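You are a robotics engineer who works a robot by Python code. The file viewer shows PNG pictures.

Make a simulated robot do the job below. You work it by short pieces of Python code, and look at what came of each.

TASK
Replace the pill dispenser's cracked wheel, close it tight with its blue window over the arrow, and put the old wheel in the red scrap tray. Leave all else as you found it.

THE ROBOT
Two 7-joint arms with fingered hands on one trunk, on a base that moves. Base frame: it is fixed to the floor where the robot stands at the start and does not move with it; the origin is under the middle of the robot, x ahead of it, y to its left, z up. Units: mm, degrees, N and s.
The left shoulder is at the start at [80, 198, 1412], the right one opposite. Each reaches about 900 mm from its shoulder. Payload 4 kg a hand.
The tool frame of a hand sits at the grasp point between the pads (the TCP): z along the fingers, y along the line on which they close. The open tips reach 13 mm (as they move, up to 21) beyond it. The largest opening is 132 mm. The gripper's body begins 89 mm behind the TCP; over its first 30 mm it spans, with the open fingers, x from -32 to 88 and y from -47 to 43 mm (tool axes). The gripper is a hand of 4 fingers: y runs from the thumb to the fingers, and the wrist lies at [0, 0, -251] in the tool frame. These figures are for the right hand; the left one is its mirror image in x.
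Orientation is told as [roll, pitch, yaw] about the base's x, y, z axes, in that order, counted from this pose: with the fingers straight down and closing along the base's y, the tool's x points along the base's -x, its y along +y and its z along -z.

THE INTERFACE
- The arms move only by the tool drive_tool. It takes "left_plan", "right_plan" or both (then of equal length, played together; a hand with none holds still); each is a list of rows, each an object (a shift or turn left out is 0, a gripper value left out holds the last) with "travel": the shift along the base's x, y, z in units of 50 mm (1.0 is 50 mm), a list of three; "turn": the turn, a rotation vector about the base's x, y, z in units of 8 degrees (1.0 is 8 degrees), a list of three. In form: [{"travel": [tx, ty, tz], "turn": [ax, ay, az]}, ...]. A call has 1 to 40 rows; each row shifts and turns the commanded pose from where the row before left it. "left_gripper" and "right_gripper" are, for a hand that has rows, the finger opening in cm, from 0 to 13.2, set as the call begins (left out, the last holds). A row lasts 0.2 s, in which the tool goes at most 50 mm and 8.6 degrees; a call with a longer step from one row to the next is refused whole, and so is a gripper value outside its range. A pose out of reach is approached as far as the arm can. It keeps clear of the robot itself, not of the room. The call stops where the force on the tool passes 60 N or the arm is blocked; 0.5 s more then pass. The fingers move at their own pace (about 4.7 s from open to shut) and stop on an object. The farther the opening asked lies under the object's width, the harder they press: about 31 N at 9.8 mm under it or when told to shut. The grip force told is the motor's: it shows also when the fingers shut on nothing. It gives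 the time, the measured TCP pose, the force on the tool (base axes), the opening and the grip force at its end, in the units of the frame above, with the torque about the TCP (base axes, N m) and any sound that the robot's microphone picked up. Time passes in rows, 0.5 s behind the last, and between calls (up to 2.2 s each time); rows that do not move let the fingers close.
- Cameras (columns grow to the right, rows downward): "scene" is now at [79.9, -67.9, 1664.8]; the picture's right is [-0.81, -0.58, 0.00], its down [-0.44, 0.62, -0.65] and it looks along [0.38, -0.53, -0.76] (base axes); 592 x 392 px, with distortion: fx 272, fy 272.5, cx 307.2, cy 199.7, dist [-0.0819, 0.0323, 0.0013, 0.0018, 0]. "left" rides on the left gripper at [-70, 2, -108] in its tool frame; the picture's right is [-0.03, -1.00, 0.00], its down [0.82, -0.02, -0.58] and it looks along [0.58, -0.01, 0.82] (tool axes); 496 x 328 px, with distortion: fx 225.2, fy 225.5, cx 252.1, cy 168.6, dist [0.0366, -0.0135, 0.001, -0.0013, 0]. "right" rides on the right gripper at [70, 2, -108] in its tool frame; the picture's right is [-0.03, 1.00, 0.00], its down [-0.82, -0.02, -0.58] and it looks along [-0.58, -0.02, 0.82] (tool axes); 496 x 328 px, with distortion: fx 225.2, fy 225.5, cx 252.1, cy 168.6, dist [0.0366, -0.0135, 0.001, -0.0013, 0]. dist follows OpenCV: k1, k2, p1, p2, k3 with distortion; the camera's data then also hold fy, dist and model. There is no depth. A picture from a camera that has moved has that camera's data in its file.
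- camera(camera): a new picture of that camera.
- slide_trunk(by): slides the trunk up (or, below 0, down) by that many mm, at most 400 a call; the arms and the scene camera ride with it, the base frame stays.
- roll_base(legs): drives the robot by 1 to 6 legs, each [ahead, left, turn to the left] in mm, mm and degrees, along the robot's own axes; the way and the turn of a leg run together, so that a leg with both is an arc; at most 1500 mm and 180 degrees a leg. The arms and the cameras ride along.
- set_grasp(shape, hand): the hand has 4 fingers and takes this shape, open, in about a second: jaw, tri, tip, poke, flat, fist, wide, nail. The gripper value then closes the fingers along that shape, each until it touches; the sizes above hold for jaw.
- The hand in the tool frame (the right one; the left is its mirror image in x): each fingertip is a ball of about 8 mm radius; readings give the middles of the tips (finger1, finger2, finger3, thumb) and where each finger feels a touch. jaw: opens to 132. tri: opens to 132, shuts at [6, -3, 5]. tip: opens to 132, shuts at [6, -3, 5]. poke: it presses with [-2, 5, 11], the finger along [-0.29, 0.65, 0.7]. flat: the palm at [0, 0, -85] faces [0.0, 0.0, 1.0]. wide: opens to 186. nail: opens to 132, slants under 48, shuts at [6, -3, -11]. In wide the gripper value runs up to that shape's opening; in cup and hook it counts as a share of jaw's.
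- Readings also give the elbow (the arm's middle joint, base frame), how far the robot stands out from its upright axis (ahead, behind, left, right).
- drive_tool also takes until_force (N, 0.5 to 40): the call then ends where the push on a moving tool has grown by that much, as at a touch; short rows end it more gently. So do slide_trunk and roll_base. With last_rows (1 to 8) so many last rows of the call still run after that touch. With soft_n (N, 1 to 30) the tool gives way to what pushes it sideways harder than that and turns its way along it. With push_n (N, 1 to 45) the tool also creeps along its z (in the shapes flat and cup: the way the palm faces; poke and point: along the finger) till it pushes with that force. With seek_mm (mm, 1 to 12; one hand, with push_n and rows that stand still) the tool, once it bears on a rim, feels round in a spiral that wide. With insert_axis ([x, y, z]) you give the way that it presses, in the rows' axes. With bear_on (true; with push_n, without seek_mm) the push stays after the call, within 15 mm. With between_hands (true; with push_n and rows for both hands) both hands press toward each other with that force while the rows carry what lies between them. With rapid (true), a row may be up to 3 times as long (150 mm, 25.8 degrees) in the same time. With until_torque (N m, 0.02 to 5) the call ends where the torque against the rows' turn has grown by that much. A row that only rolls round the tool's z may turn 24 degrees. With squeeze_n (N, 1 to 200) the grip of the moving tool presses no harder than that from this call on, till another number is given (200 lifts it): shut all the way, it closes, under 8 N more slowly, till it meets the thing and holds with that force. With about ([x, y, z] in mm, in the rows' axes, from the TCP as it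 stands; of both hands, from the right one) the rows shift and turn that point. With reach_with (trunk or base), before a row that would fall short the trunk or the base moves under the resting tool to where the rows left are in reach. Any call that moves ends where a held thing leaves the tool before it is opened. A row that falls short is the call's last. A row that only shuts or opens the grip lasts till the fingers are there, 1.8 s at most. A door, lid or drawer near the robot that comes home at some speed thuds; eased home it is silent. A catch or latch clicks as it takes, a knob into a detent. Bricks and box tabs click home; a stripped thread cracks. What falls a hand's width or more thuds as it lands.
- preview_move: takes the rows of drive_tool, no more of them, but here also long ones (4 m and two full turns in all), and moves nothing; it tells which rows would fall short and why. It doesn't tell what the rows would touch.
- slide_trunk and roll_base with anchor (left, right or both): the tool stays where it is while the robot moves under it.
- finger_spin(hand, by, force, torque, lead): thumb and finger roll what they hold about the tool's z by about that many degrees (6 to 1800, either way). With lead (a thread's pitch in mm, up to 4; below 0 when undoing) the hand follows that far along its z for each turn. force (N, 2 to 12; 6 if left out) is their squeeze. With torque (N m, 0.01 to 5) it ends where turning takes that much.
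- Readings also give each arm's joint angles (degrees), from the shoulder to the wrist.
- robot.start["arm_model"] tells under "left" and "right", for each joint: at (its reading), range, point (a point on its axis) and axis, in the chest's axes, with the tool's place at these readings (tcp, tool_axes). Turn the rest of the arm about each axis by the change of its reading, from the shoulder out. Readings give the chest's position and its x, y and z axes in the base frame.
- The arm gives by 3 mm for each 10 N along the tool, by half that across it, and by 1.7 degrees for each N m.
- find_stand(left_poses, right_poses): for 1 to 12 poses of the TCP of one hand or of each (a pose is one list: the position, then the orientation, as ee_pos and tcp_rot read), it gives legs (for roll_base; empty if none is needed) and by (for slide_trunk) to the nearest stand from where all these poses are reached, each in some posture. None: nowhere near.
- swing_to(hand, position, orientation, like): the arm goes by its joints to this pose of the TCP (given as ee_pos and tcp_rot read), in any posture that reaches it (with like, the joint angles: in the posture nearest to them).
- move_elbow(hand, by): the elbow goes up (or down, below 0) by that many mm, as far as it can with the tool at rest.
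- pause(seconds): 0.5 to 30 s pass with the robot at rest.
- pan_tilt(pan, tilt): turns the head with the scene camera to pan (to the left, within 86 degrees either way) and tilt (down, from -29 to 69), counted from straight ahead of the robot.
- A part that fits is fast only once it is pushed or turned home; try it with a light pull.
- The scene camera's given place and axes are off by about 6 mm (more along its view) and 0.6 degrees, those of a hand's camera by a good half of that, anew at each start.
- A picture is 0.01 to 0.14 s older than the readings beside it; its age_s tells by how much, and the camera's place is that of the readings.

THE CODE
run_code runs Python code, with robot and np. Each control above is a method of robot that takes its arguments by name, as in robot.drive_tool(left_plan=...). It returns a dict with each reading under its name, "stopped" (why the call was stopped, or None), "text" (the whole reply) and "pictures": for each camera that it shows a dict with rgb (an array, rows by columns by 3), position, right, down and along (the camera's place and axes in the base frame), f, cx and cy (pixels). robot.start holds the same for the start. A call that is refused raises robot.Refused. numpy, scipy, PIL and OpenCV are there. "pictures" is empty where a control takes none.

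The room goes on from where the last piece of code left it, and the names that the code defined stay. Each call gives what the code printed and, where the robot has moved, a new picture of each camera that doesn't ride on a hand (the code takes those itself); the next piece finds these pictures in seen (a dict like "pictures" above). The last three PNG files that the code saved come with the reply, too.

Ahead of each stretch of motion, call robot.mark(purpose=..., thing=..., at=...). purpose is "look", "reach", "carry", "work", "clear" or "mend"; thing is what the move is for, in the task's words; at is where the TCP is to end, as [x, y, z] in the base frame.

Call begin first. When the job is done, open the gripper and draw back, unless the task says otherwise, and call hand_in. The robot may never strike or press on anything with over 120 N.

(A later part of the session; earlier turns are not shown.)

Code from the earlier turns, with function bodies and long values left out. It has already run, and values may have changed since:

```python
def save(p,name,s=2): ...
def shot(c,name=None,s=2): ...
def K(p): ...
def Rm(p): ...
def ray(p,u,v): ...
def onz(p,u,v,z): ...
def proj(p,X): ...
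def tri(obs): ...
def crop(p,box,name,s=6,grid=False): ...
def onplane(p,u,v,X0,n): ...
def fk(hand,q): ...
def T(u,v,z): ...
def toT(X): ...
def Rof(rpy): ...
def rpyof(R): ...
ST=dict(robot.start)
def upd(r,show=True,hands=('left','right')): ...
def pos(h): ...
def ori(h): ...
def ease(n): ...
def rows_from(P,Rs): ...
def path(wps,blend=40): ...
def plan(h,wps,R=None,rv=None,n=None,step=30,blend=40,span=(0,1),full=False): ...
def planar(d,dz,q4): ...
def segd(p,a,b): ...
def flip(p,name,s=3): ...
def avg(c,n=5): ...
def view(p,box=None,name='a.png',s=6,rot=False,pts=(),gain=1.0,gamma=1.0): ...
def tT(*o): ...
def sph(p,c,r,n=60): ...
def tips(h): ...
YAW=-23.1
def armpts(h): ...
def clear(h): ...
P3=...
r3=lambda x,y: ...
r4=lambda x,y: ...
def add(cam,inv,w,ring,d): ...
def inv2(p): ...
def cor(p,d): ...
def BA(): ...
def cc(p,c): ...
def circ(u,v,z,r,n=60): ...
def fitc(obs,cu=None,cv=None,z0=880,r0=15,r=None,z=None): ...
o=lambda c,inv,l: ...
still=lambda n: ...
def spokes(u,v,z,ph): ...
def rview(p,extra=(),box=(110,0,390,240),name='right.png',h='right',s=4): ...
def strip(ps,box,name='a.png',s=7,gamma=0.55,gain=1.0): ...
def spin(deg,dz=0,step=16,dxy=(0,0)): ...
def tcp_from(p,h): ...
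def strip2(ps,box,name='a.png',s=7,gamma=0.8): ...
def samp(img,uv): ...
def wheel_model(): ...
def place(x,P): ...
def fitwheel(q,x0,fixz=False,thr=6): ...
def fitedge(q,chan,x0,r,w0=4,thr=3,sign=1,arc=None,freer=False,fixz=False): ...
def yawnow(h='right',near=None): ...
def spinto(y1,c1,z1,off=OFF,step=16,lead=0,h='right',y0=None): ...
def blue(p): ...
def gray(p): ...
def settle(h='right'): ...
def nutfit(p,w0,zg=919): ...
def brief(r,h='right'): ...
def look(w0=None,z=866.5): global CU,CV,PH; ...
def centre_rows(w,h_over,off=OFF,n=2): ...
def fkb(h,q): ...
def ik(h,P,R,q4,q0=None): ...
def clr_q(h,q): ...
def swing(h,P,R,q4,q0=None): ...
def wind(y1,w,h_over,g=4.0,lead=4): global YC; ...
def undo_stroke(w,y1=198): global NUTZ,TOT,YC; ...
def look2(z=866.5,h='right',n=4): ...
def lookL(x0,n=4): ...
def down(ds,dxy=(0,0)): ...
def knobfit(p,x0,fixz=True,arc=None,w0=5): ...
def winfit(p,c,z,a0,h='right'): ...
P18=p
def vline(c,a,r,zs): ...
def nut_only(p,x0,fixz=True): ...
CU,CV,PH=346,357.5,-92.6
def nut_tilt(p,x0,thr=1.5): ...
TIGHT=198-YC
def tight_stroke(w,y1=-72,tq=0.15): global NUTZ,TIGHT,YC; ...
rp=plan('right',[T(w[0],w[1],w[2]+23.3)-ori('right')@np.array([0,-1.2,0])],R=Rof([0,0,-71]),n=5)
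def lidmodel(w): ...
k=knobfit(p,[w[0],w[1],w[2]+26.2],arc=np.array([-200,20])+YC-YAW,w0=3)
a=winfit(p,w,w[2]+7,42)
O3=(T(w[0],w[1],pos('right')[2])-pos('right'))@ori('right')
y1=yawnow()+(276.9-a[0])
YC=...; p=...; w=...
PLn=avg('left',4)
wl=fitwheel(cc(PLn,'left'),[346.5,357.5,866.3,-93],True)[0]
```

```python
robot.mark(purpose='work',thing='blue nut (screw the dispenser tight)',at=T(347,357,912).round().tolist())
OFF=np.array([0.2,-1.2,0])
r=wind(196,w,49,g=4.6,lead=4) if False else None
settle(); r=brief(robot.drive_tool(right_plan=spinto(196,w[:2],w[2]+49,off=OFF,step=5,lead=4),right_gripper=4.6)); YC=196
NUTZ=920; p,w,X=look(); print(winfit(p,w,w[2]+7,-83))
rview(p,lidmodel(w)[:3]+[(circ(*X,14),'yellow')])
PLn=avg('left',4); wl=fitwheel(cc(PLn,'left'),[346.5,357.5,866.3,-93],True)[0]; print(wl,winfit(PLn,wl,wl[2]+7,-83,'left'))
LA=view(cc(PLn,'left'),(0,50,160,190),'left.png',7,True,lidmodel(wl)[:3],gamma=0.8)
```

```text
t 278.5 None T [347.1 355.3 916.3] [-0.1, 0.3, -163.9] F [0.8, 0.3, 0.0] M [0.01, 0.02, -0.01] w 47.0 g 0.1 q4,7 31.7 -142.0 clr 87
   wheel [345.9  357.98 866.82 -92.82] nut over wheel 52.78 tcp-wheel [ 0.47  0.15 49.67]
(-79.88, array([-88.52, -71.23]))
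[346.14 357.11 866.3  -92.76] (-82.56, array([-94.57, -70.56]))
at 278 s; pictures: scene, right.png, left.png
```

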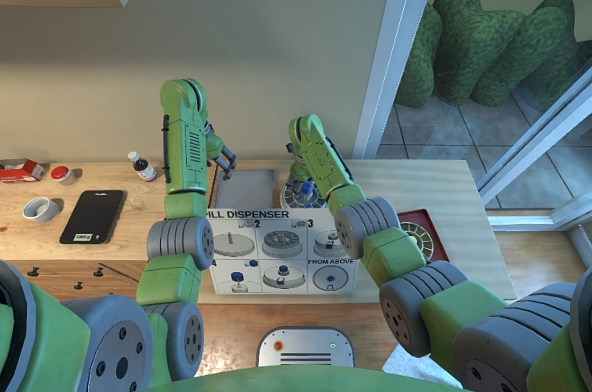

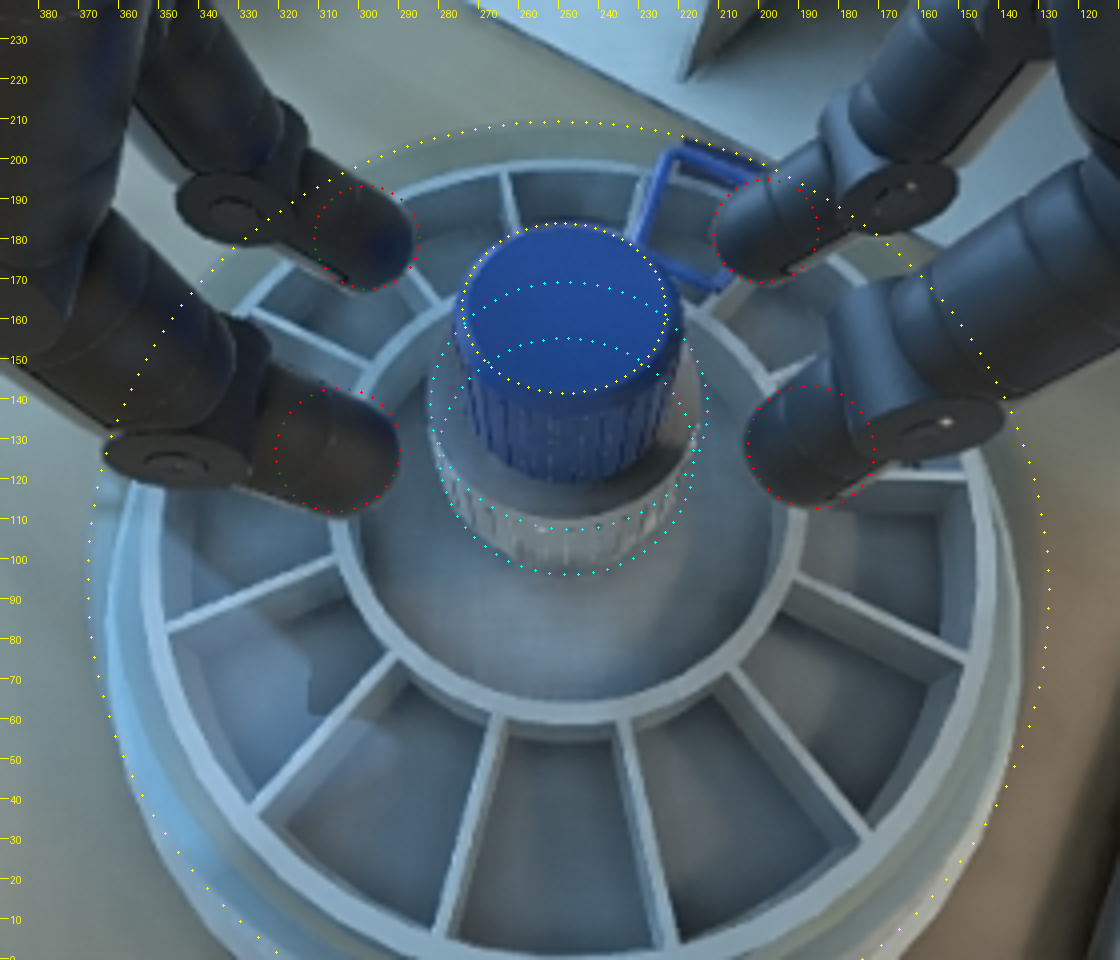

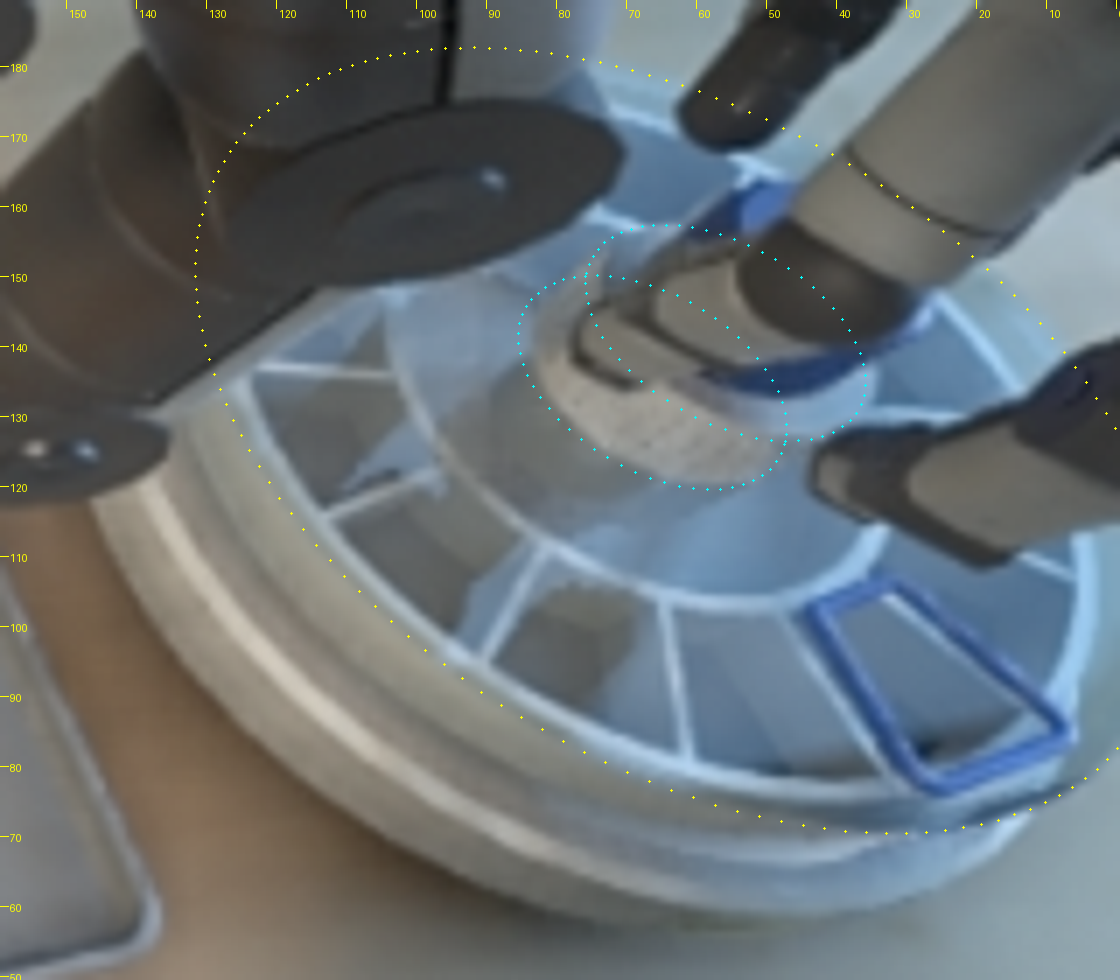

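```python
def lidcheck():
    P_=avg('left',3); wl=fitwheel(cc(P_,'left'),[346.5,357.5,866.3,PH],True)[0]; a=winfit(P_,wl,wl[2]+7,PH+10,'left'); print('   left view: wheel',wl,'window',a); return P_,wl,a[0]
def tight_stroke(w,y1=-72,tq=0.15,push=3,sq=15,step=10):
    global YC,TIGHT
    rows=centre_rows(w,max(47.5,pos('right')[2]-w[2]),OFF,2)
    if np.linalg.norm(rows[0]['travel'])*100>1.8: brief(robot.drive_tool(right_plan=rows,right_gripper=2.8))
    r=brief(robot.drive_tool(right_plan=still(1),right_gripper=0,squeeze_n=sq)); settle()
    assert r['right_gripper_force']>6 and r['right_width']<14
    y0=YC; r=brief(robot.drive_tool(right_plan=spinto(y1,None,None,off=OFF,step=step),push_n=push,until_torque=tq))
    YC=y1 if not r['stopped'] else yawnow(near=63); TIGHT+=y0-YC
    return r
r=tight_stroke(w); p,w,X=look(); PLn,wl,a=lidcheck(); print('==',TIGHT)
rview(p,lidmodel(w)[:3]+[(circ(*X,14),'yellow')])
```

```text
corr [0.6 0.5 0. ]
t 281.4 None T [347.8 356.2 914.5] [-0.2, 0.2, -163.8] F [-0.44, -0.12, -0.02] M [-0.04, -0.02, 0.07] w 8.6 g 14.5 q4,7 31.5 -142.0 clr 87
     right_touch : [[14.0, 9.0, 3.5], [-13.7, 5.4, 5.4], [-13.8, -5.4, 3.5], [14.5, -6.2, 3.0]]
t 287.3 None T [347.4 356.9 912.3] [0.1, 0.0, -71.9] F [-0.2, -2.9, 3.9] M [-0.12, -0.02, 0.05] w 8.6 g 14.7 q4,7 48.8 123.5 clr 72
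     right_touch : [[13.4, 7.6, 2.6], [-13.6, 4.9, 5.8], [-14.0, -6.4, 5.6], [15.7, -7.6, 3.3]]
   wheel [346.28 357.73 866.53 -93.18] nut over wheel 52.2 tcp-wheel [ 0.34  1.06 46.07]
   left view: wheel [346.94 357.48 866.3  -94.1 ] window (-83.57, array([-95.75, -71.38]))
== 1072.7
at 287 s; pictures: scene, right.png
```

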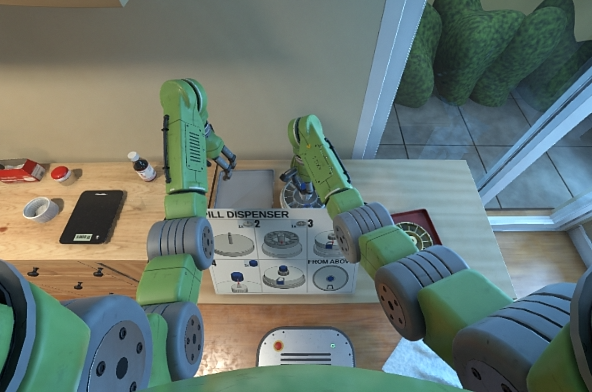

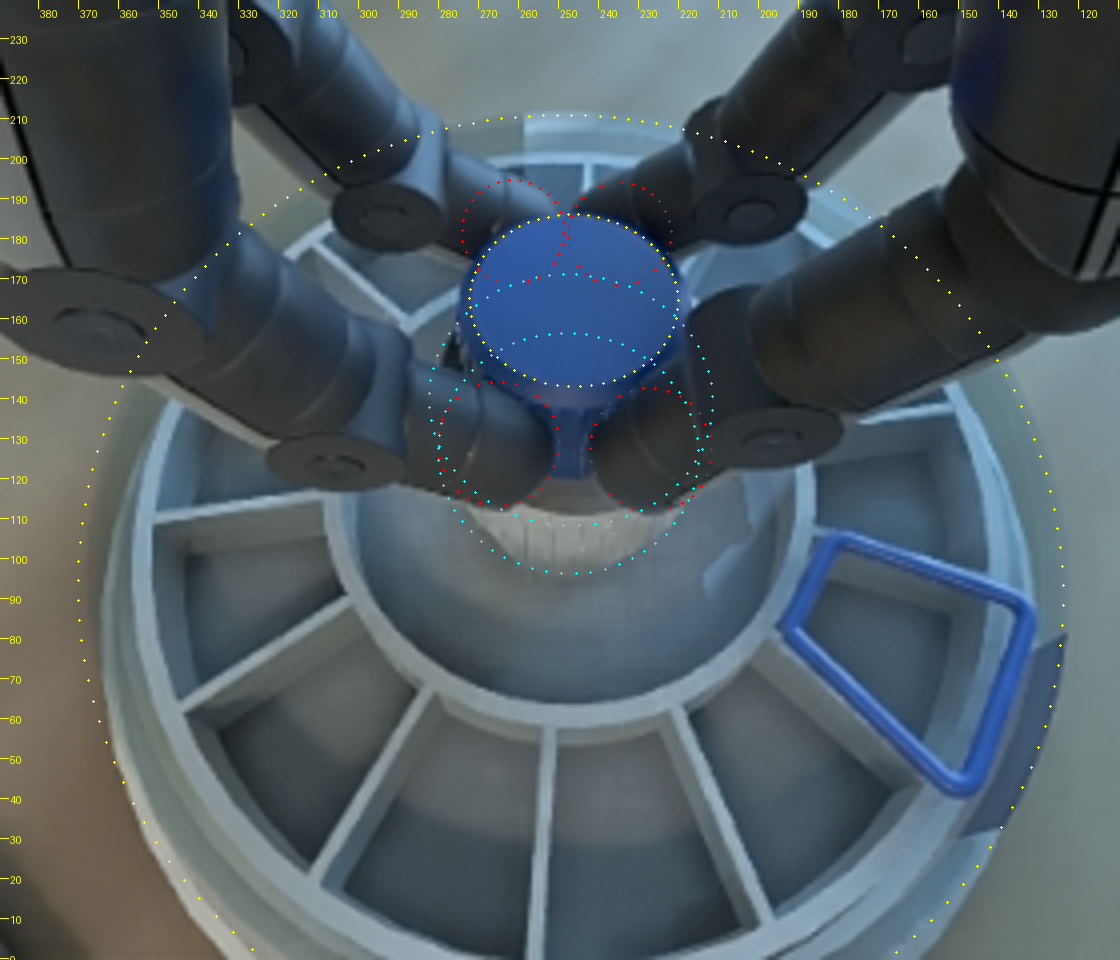

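```python
NUTZ=918.5
r=wind(196,w,49.5,lead=5); p,w,X=look()
r=tight_stroke(w,push=4,step=8); p,w,X=look(); PLn,wl,a=lidcheck(); print('==',TIGHT,YC)
rview(p,lidmodel(w)[:3]+[(circ(*X,14),'yellow')])
view(PLn,(0,50,160,190),'left.png',6,True)
```

```text
t 296.0 None T [345.4 355.8 914.1] [0.0, -0.1, -163.9] F [0.2, -0.3, 1.4] M [0.0, -0.04, 0.03] w 40.3 g 0.0 q4,7 31.0 -141.3 clr 87
   wheel [344.29 356.38 866.8  -93.25] nut over wheel 52.34 tcp-wheel [-0.98 -0.22 46.78]
   corr [2.  0.8 0.7]
t 296.9 None T [347.4 356.2 914.6] [0.1, 0.0, -163.9] F [-0.5, 0.4, -0.4] M [0.0, 0.0, -0.01] w 27.0 g 0.0 q4,7 31.1 -141.6 clr 87
t 298.4 None T [346.2 355.4 912.2] [0.0, -0.1, -163.9] F [-0.38, 1.16, 0.0] M [0.02, -0.03, 0.04] w 5.8 g 15.0 q4,7 31.1 -141.6 clr 88
     right_touch : [[14.7, 8.7, 4.0], [-13.7, 6.6, 3.7], [-13.4, -6.1, 3.3], [14.5, -5.9, 3.4]]
t 302.1 stopped in row 17 (right hand): the torque grew by the amount asked; the commanded pose is now the measured one T [345.4 355.5 912.5] [-0.2, 0.1, 84.3] F [-0.9, 0.7, 0.8] M [0.07, 0.05, -0.22] w 4.6 g 15.2 q4,7 40.7 -31.2 clr 79
     right_touch : [[13.5, 8.7, 5.2], [-14.0, 4.9, 7.0], [-13.7, -5.8, 3.2], [15.4, -6.2, 2.9]]
     stopped in row 17 (right hand) : the torque grew by the amount asked; the commanded pose is now the measured one
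   wheel [344.59 357.13 866.52 -93.34] nut over wheel 51.12 tcp-wheel [-0.17  0.13 45.87]
   left view: wheel [345.34 357.99 866.3  -93.43] window (-83.3, array([-95.21, -71.38]))
== 1184.4 84.3
at 302 s; pictures: scene, right.png, left.png
```

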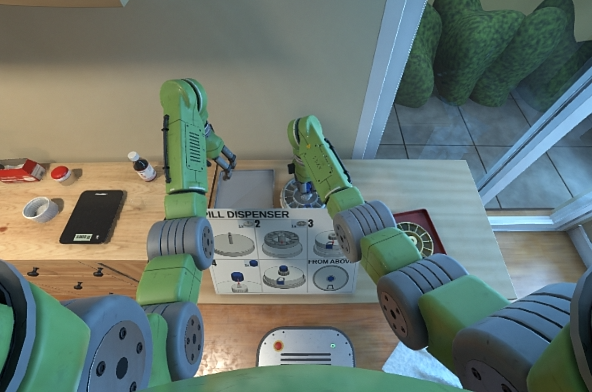

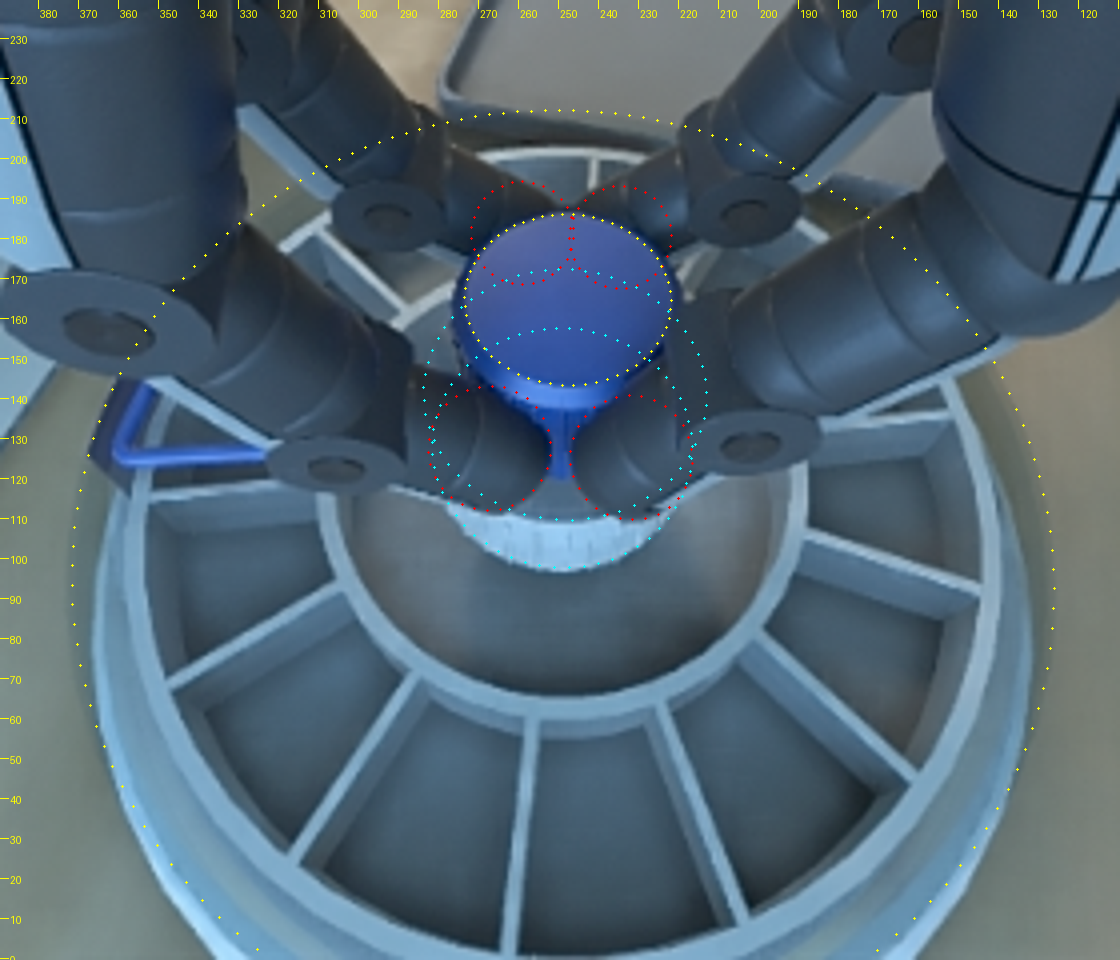

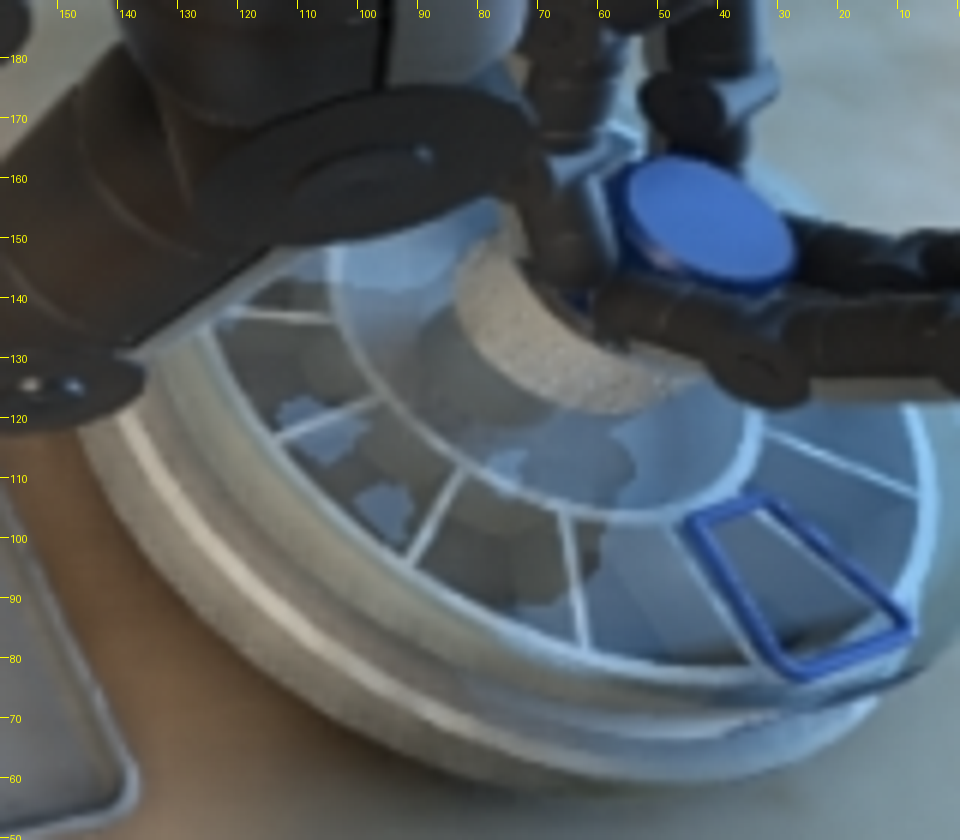

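```python
pa=avg('right',6); settle()
r=brief(robot.drive_tool(right_plan=spinto(YC-12,None,None,off=np.array([0,-0.3,0]),step=1.5,lead=2),push_n=7,until_torque=0.55)); YC=yawnow(); print(YC)
p,w,X=look(); PLn,wl,a=lidcheck(); pb=avg('right',6)
strip([pa,pb],(208,90,284,195),s=8,gamma=0.7)
```

```text
t 305.6 None T [345.5 355.9 912. ] [-0.5, 0.3, 73.6] F [-3.3, 0.0, 8.9] M [0.04, 0.11, 0.53] w 5.5 g 14.9 q4,7 40.7 -20.1 clr 78
     right_touch : [[14.1, 8.6, 9.9], [-13.8, 5.6, 6.0], [-13.2, -4.7, 9.1], [15.8, -4.5, 3.3]]
73.6
   wheel [344.41 358.23 865.43 -93.14] nut over wheel 51.37 tcp-wheel [-0.12  0.56 45.52]
   left view: wheel [344.62 357.36 866.3  -93.08] window (-83.03, array([-94.94, -71.12]))
at 306 s; pictures: scene, a.png
```

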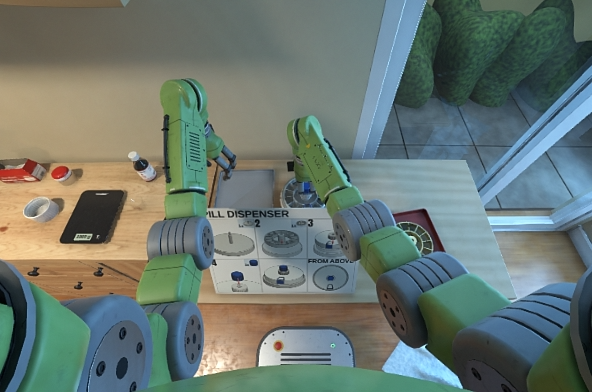

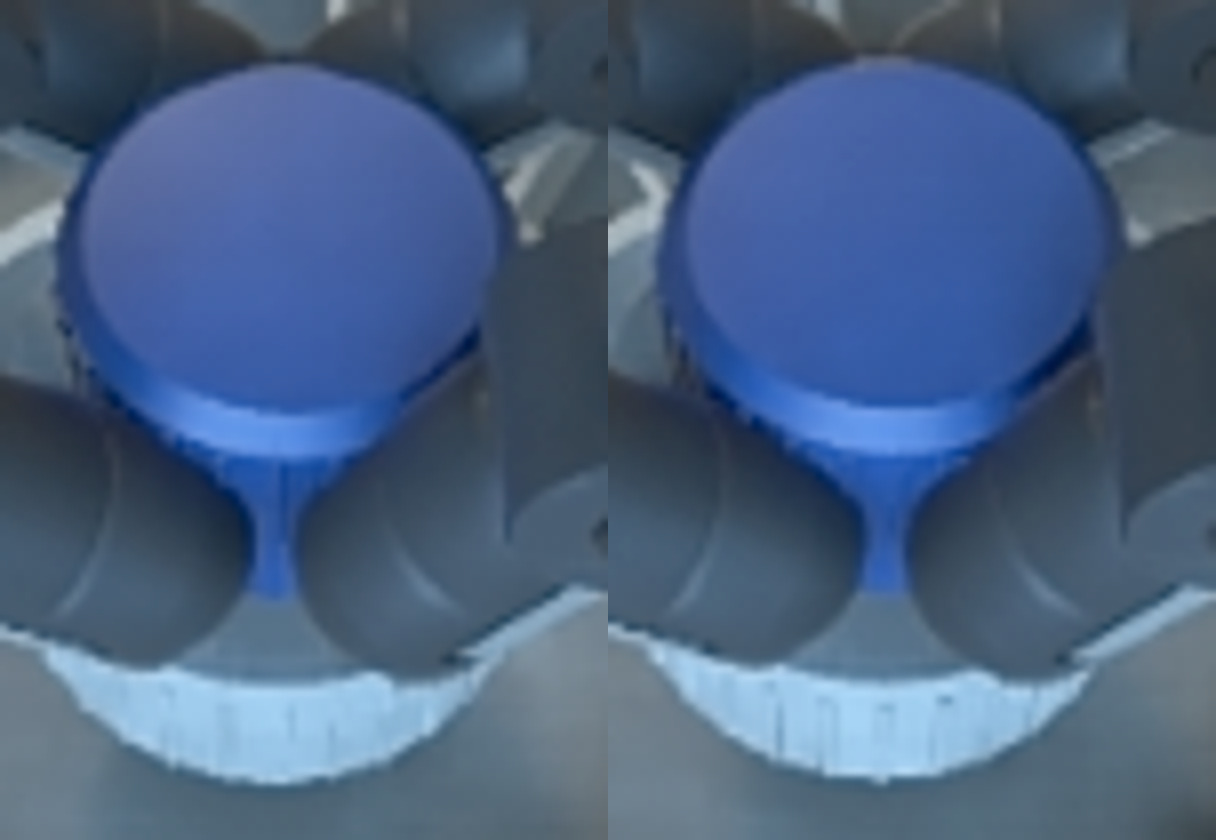

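```python
print([l for l in r['text'].splitlines() if 'sound' in l.lower() or 'hear' in l.lower()])
robot.mark(purpose='clear',thing='pill dispenser',at=T(440,290,1040).round().tolist())
brief(robot.drive_tool(right_plan=still(1),right_gripper=5.0)); t=settle()
rp=plan('right',[T(t[0],t[1],985),T(440,290,1040)],R=Rof([0,0,YAW+25]),n=15,blend=45,span=(0.15,1))
pv=robot.preview_move(right_plan=rp)['text']; print(pv)
if pv.startswith('every'): brief(robot.drive_tool(right_plan=rp,right_gripper=11))
p=avg('right',8); settle(); q=cc(p,'right'); w=fitwheel(q,[345,357.5,866.5,-93.1],True); print(w); w=w[0]; PF=p
print('window',winfit(p,w,w[2]+7,-83))
flip(p,'right.png',3)
uv=proj(q,T(356,275,845))[0].astype(int)
J=view(q,(uv[0]-50,max(0,uv[1]-25),uv[0]+50,uv[1]+50),'a.png',13,True,gamma=0.8)
PS=avg('scene',4); save(PS,'scene2.png',2)
```

```text
[]
t 307.6 None T [345.6 357.5 911. ] [-0.4, 0.3, 73.5] F [-1.61, 0.73, 1.42] M [-0.02, -0.04, 0.03] w 49.9 g 0.1 q4,7 40.9 -20.1 clr 77
every row is in reach
right fingertips at the last pose, as now bent (base frame): [[520.0, -643.0, 1030.0], [556.0, -642.0, 1031.0], [557.0, -709.0, 1031.0], [521.0, -709.0, 1031.0]]
t 311.0 None T [ 441.1  285.3 1036.1] [0.0, -0.3, 0.8] F [-1.1, -1.1, -0.3] M [0.01, -0.06, 0.01] w 109.1 g 0.1 q4,7 63.3 13.3 clr 137
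(array([346.39, 357.69, 866.5 , -93.31]), 178, 0.4)
window (-82.77, array([-94.78, -70.77]))
at 311 s; pictures: scene, right.png, a.png, scene2.png
```

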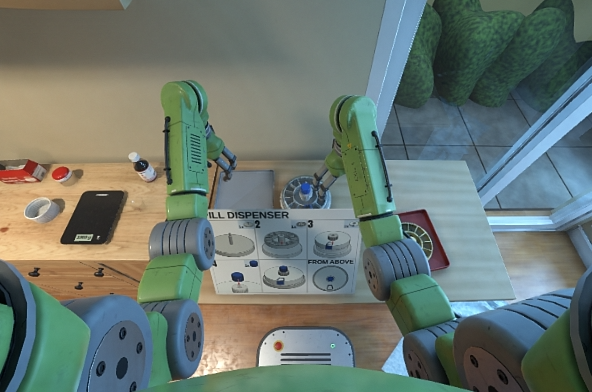

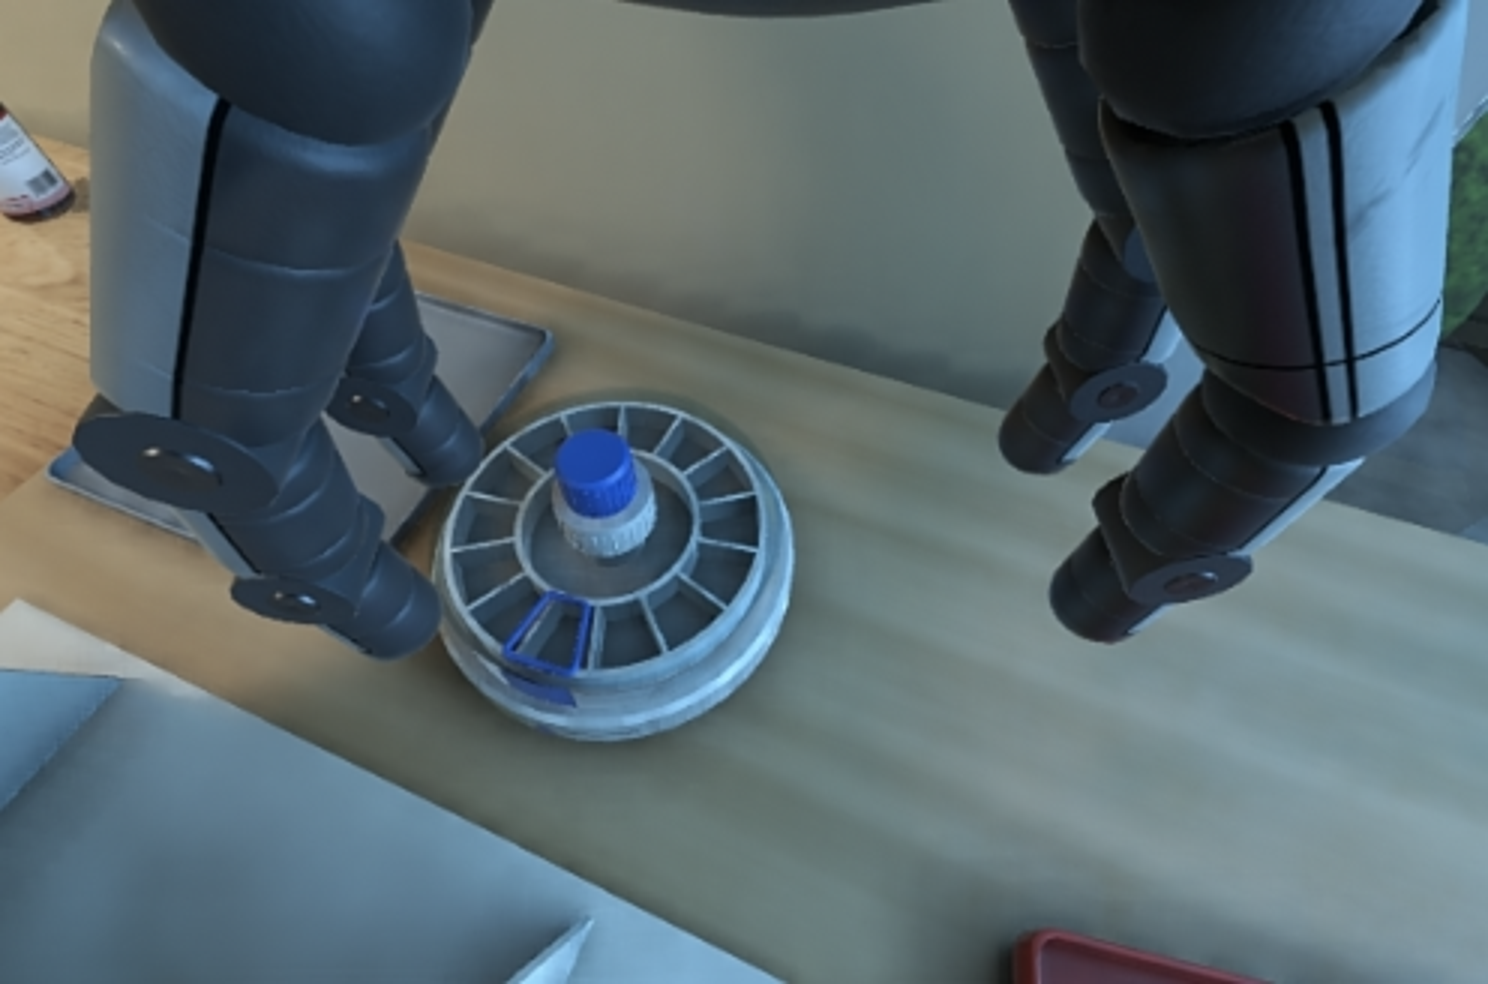

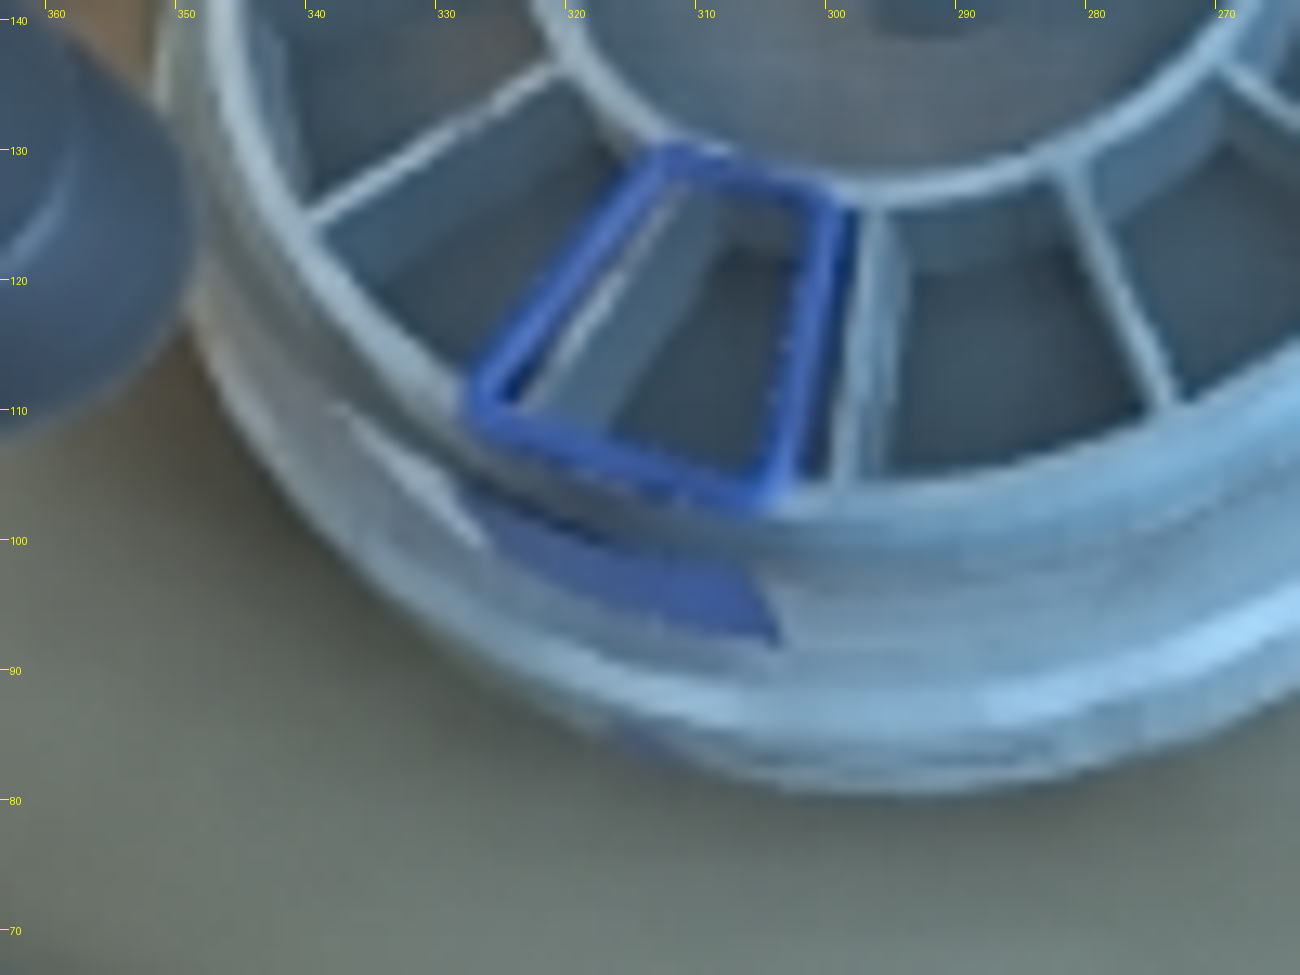

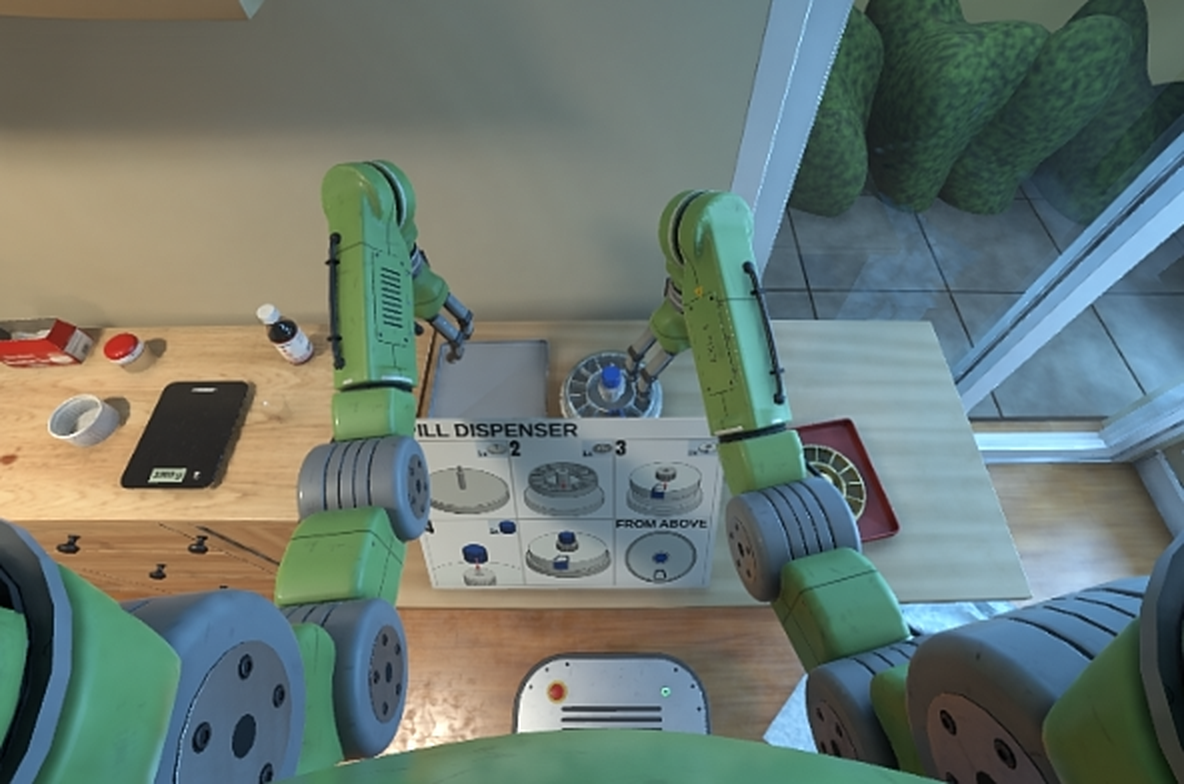

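```python
for z in (828,833,838):
    d=toT(onz(q,*J(648,742)[1:],z))[:2]-w[:2]; print('arrow',z,round(np.linalg.norm(d),1),round(np.degrees(np.arctan2(d[1],d[0])),1))
for xy in ((492,552),(782,645)):
    d=toT(onz(q,*J(*xy)[1:],848))[:2]-w[:2]; print('window patch edge',round(np.linalg.norm(d),1),round(np.degrees(np.arctan2(d[1],d[0])),1))
print('nut height',nutfit(PF,w,918)[3][2]-nutfit(PF,w,918)[1][2],'at start',nutfit(P3['right'],[352.3,363,866.3,-1])[3][2]-nutfit(P3['right'],[352.3,363,866.3,-1])[1][2])
```

```text
arrow 828 89.1 -83.7
arrow 833 90.0 -82.7
arrow 838 91.0 -81.7
window patch edge 82.0 -95.4
window patch edge 82.2 -73.1
nut height 50.95664632847763 at start 51.76793461703528
at 311 s; pictures: none, as the robot has not moved
```

Request:
hand_in()

```text
Handed in.
```

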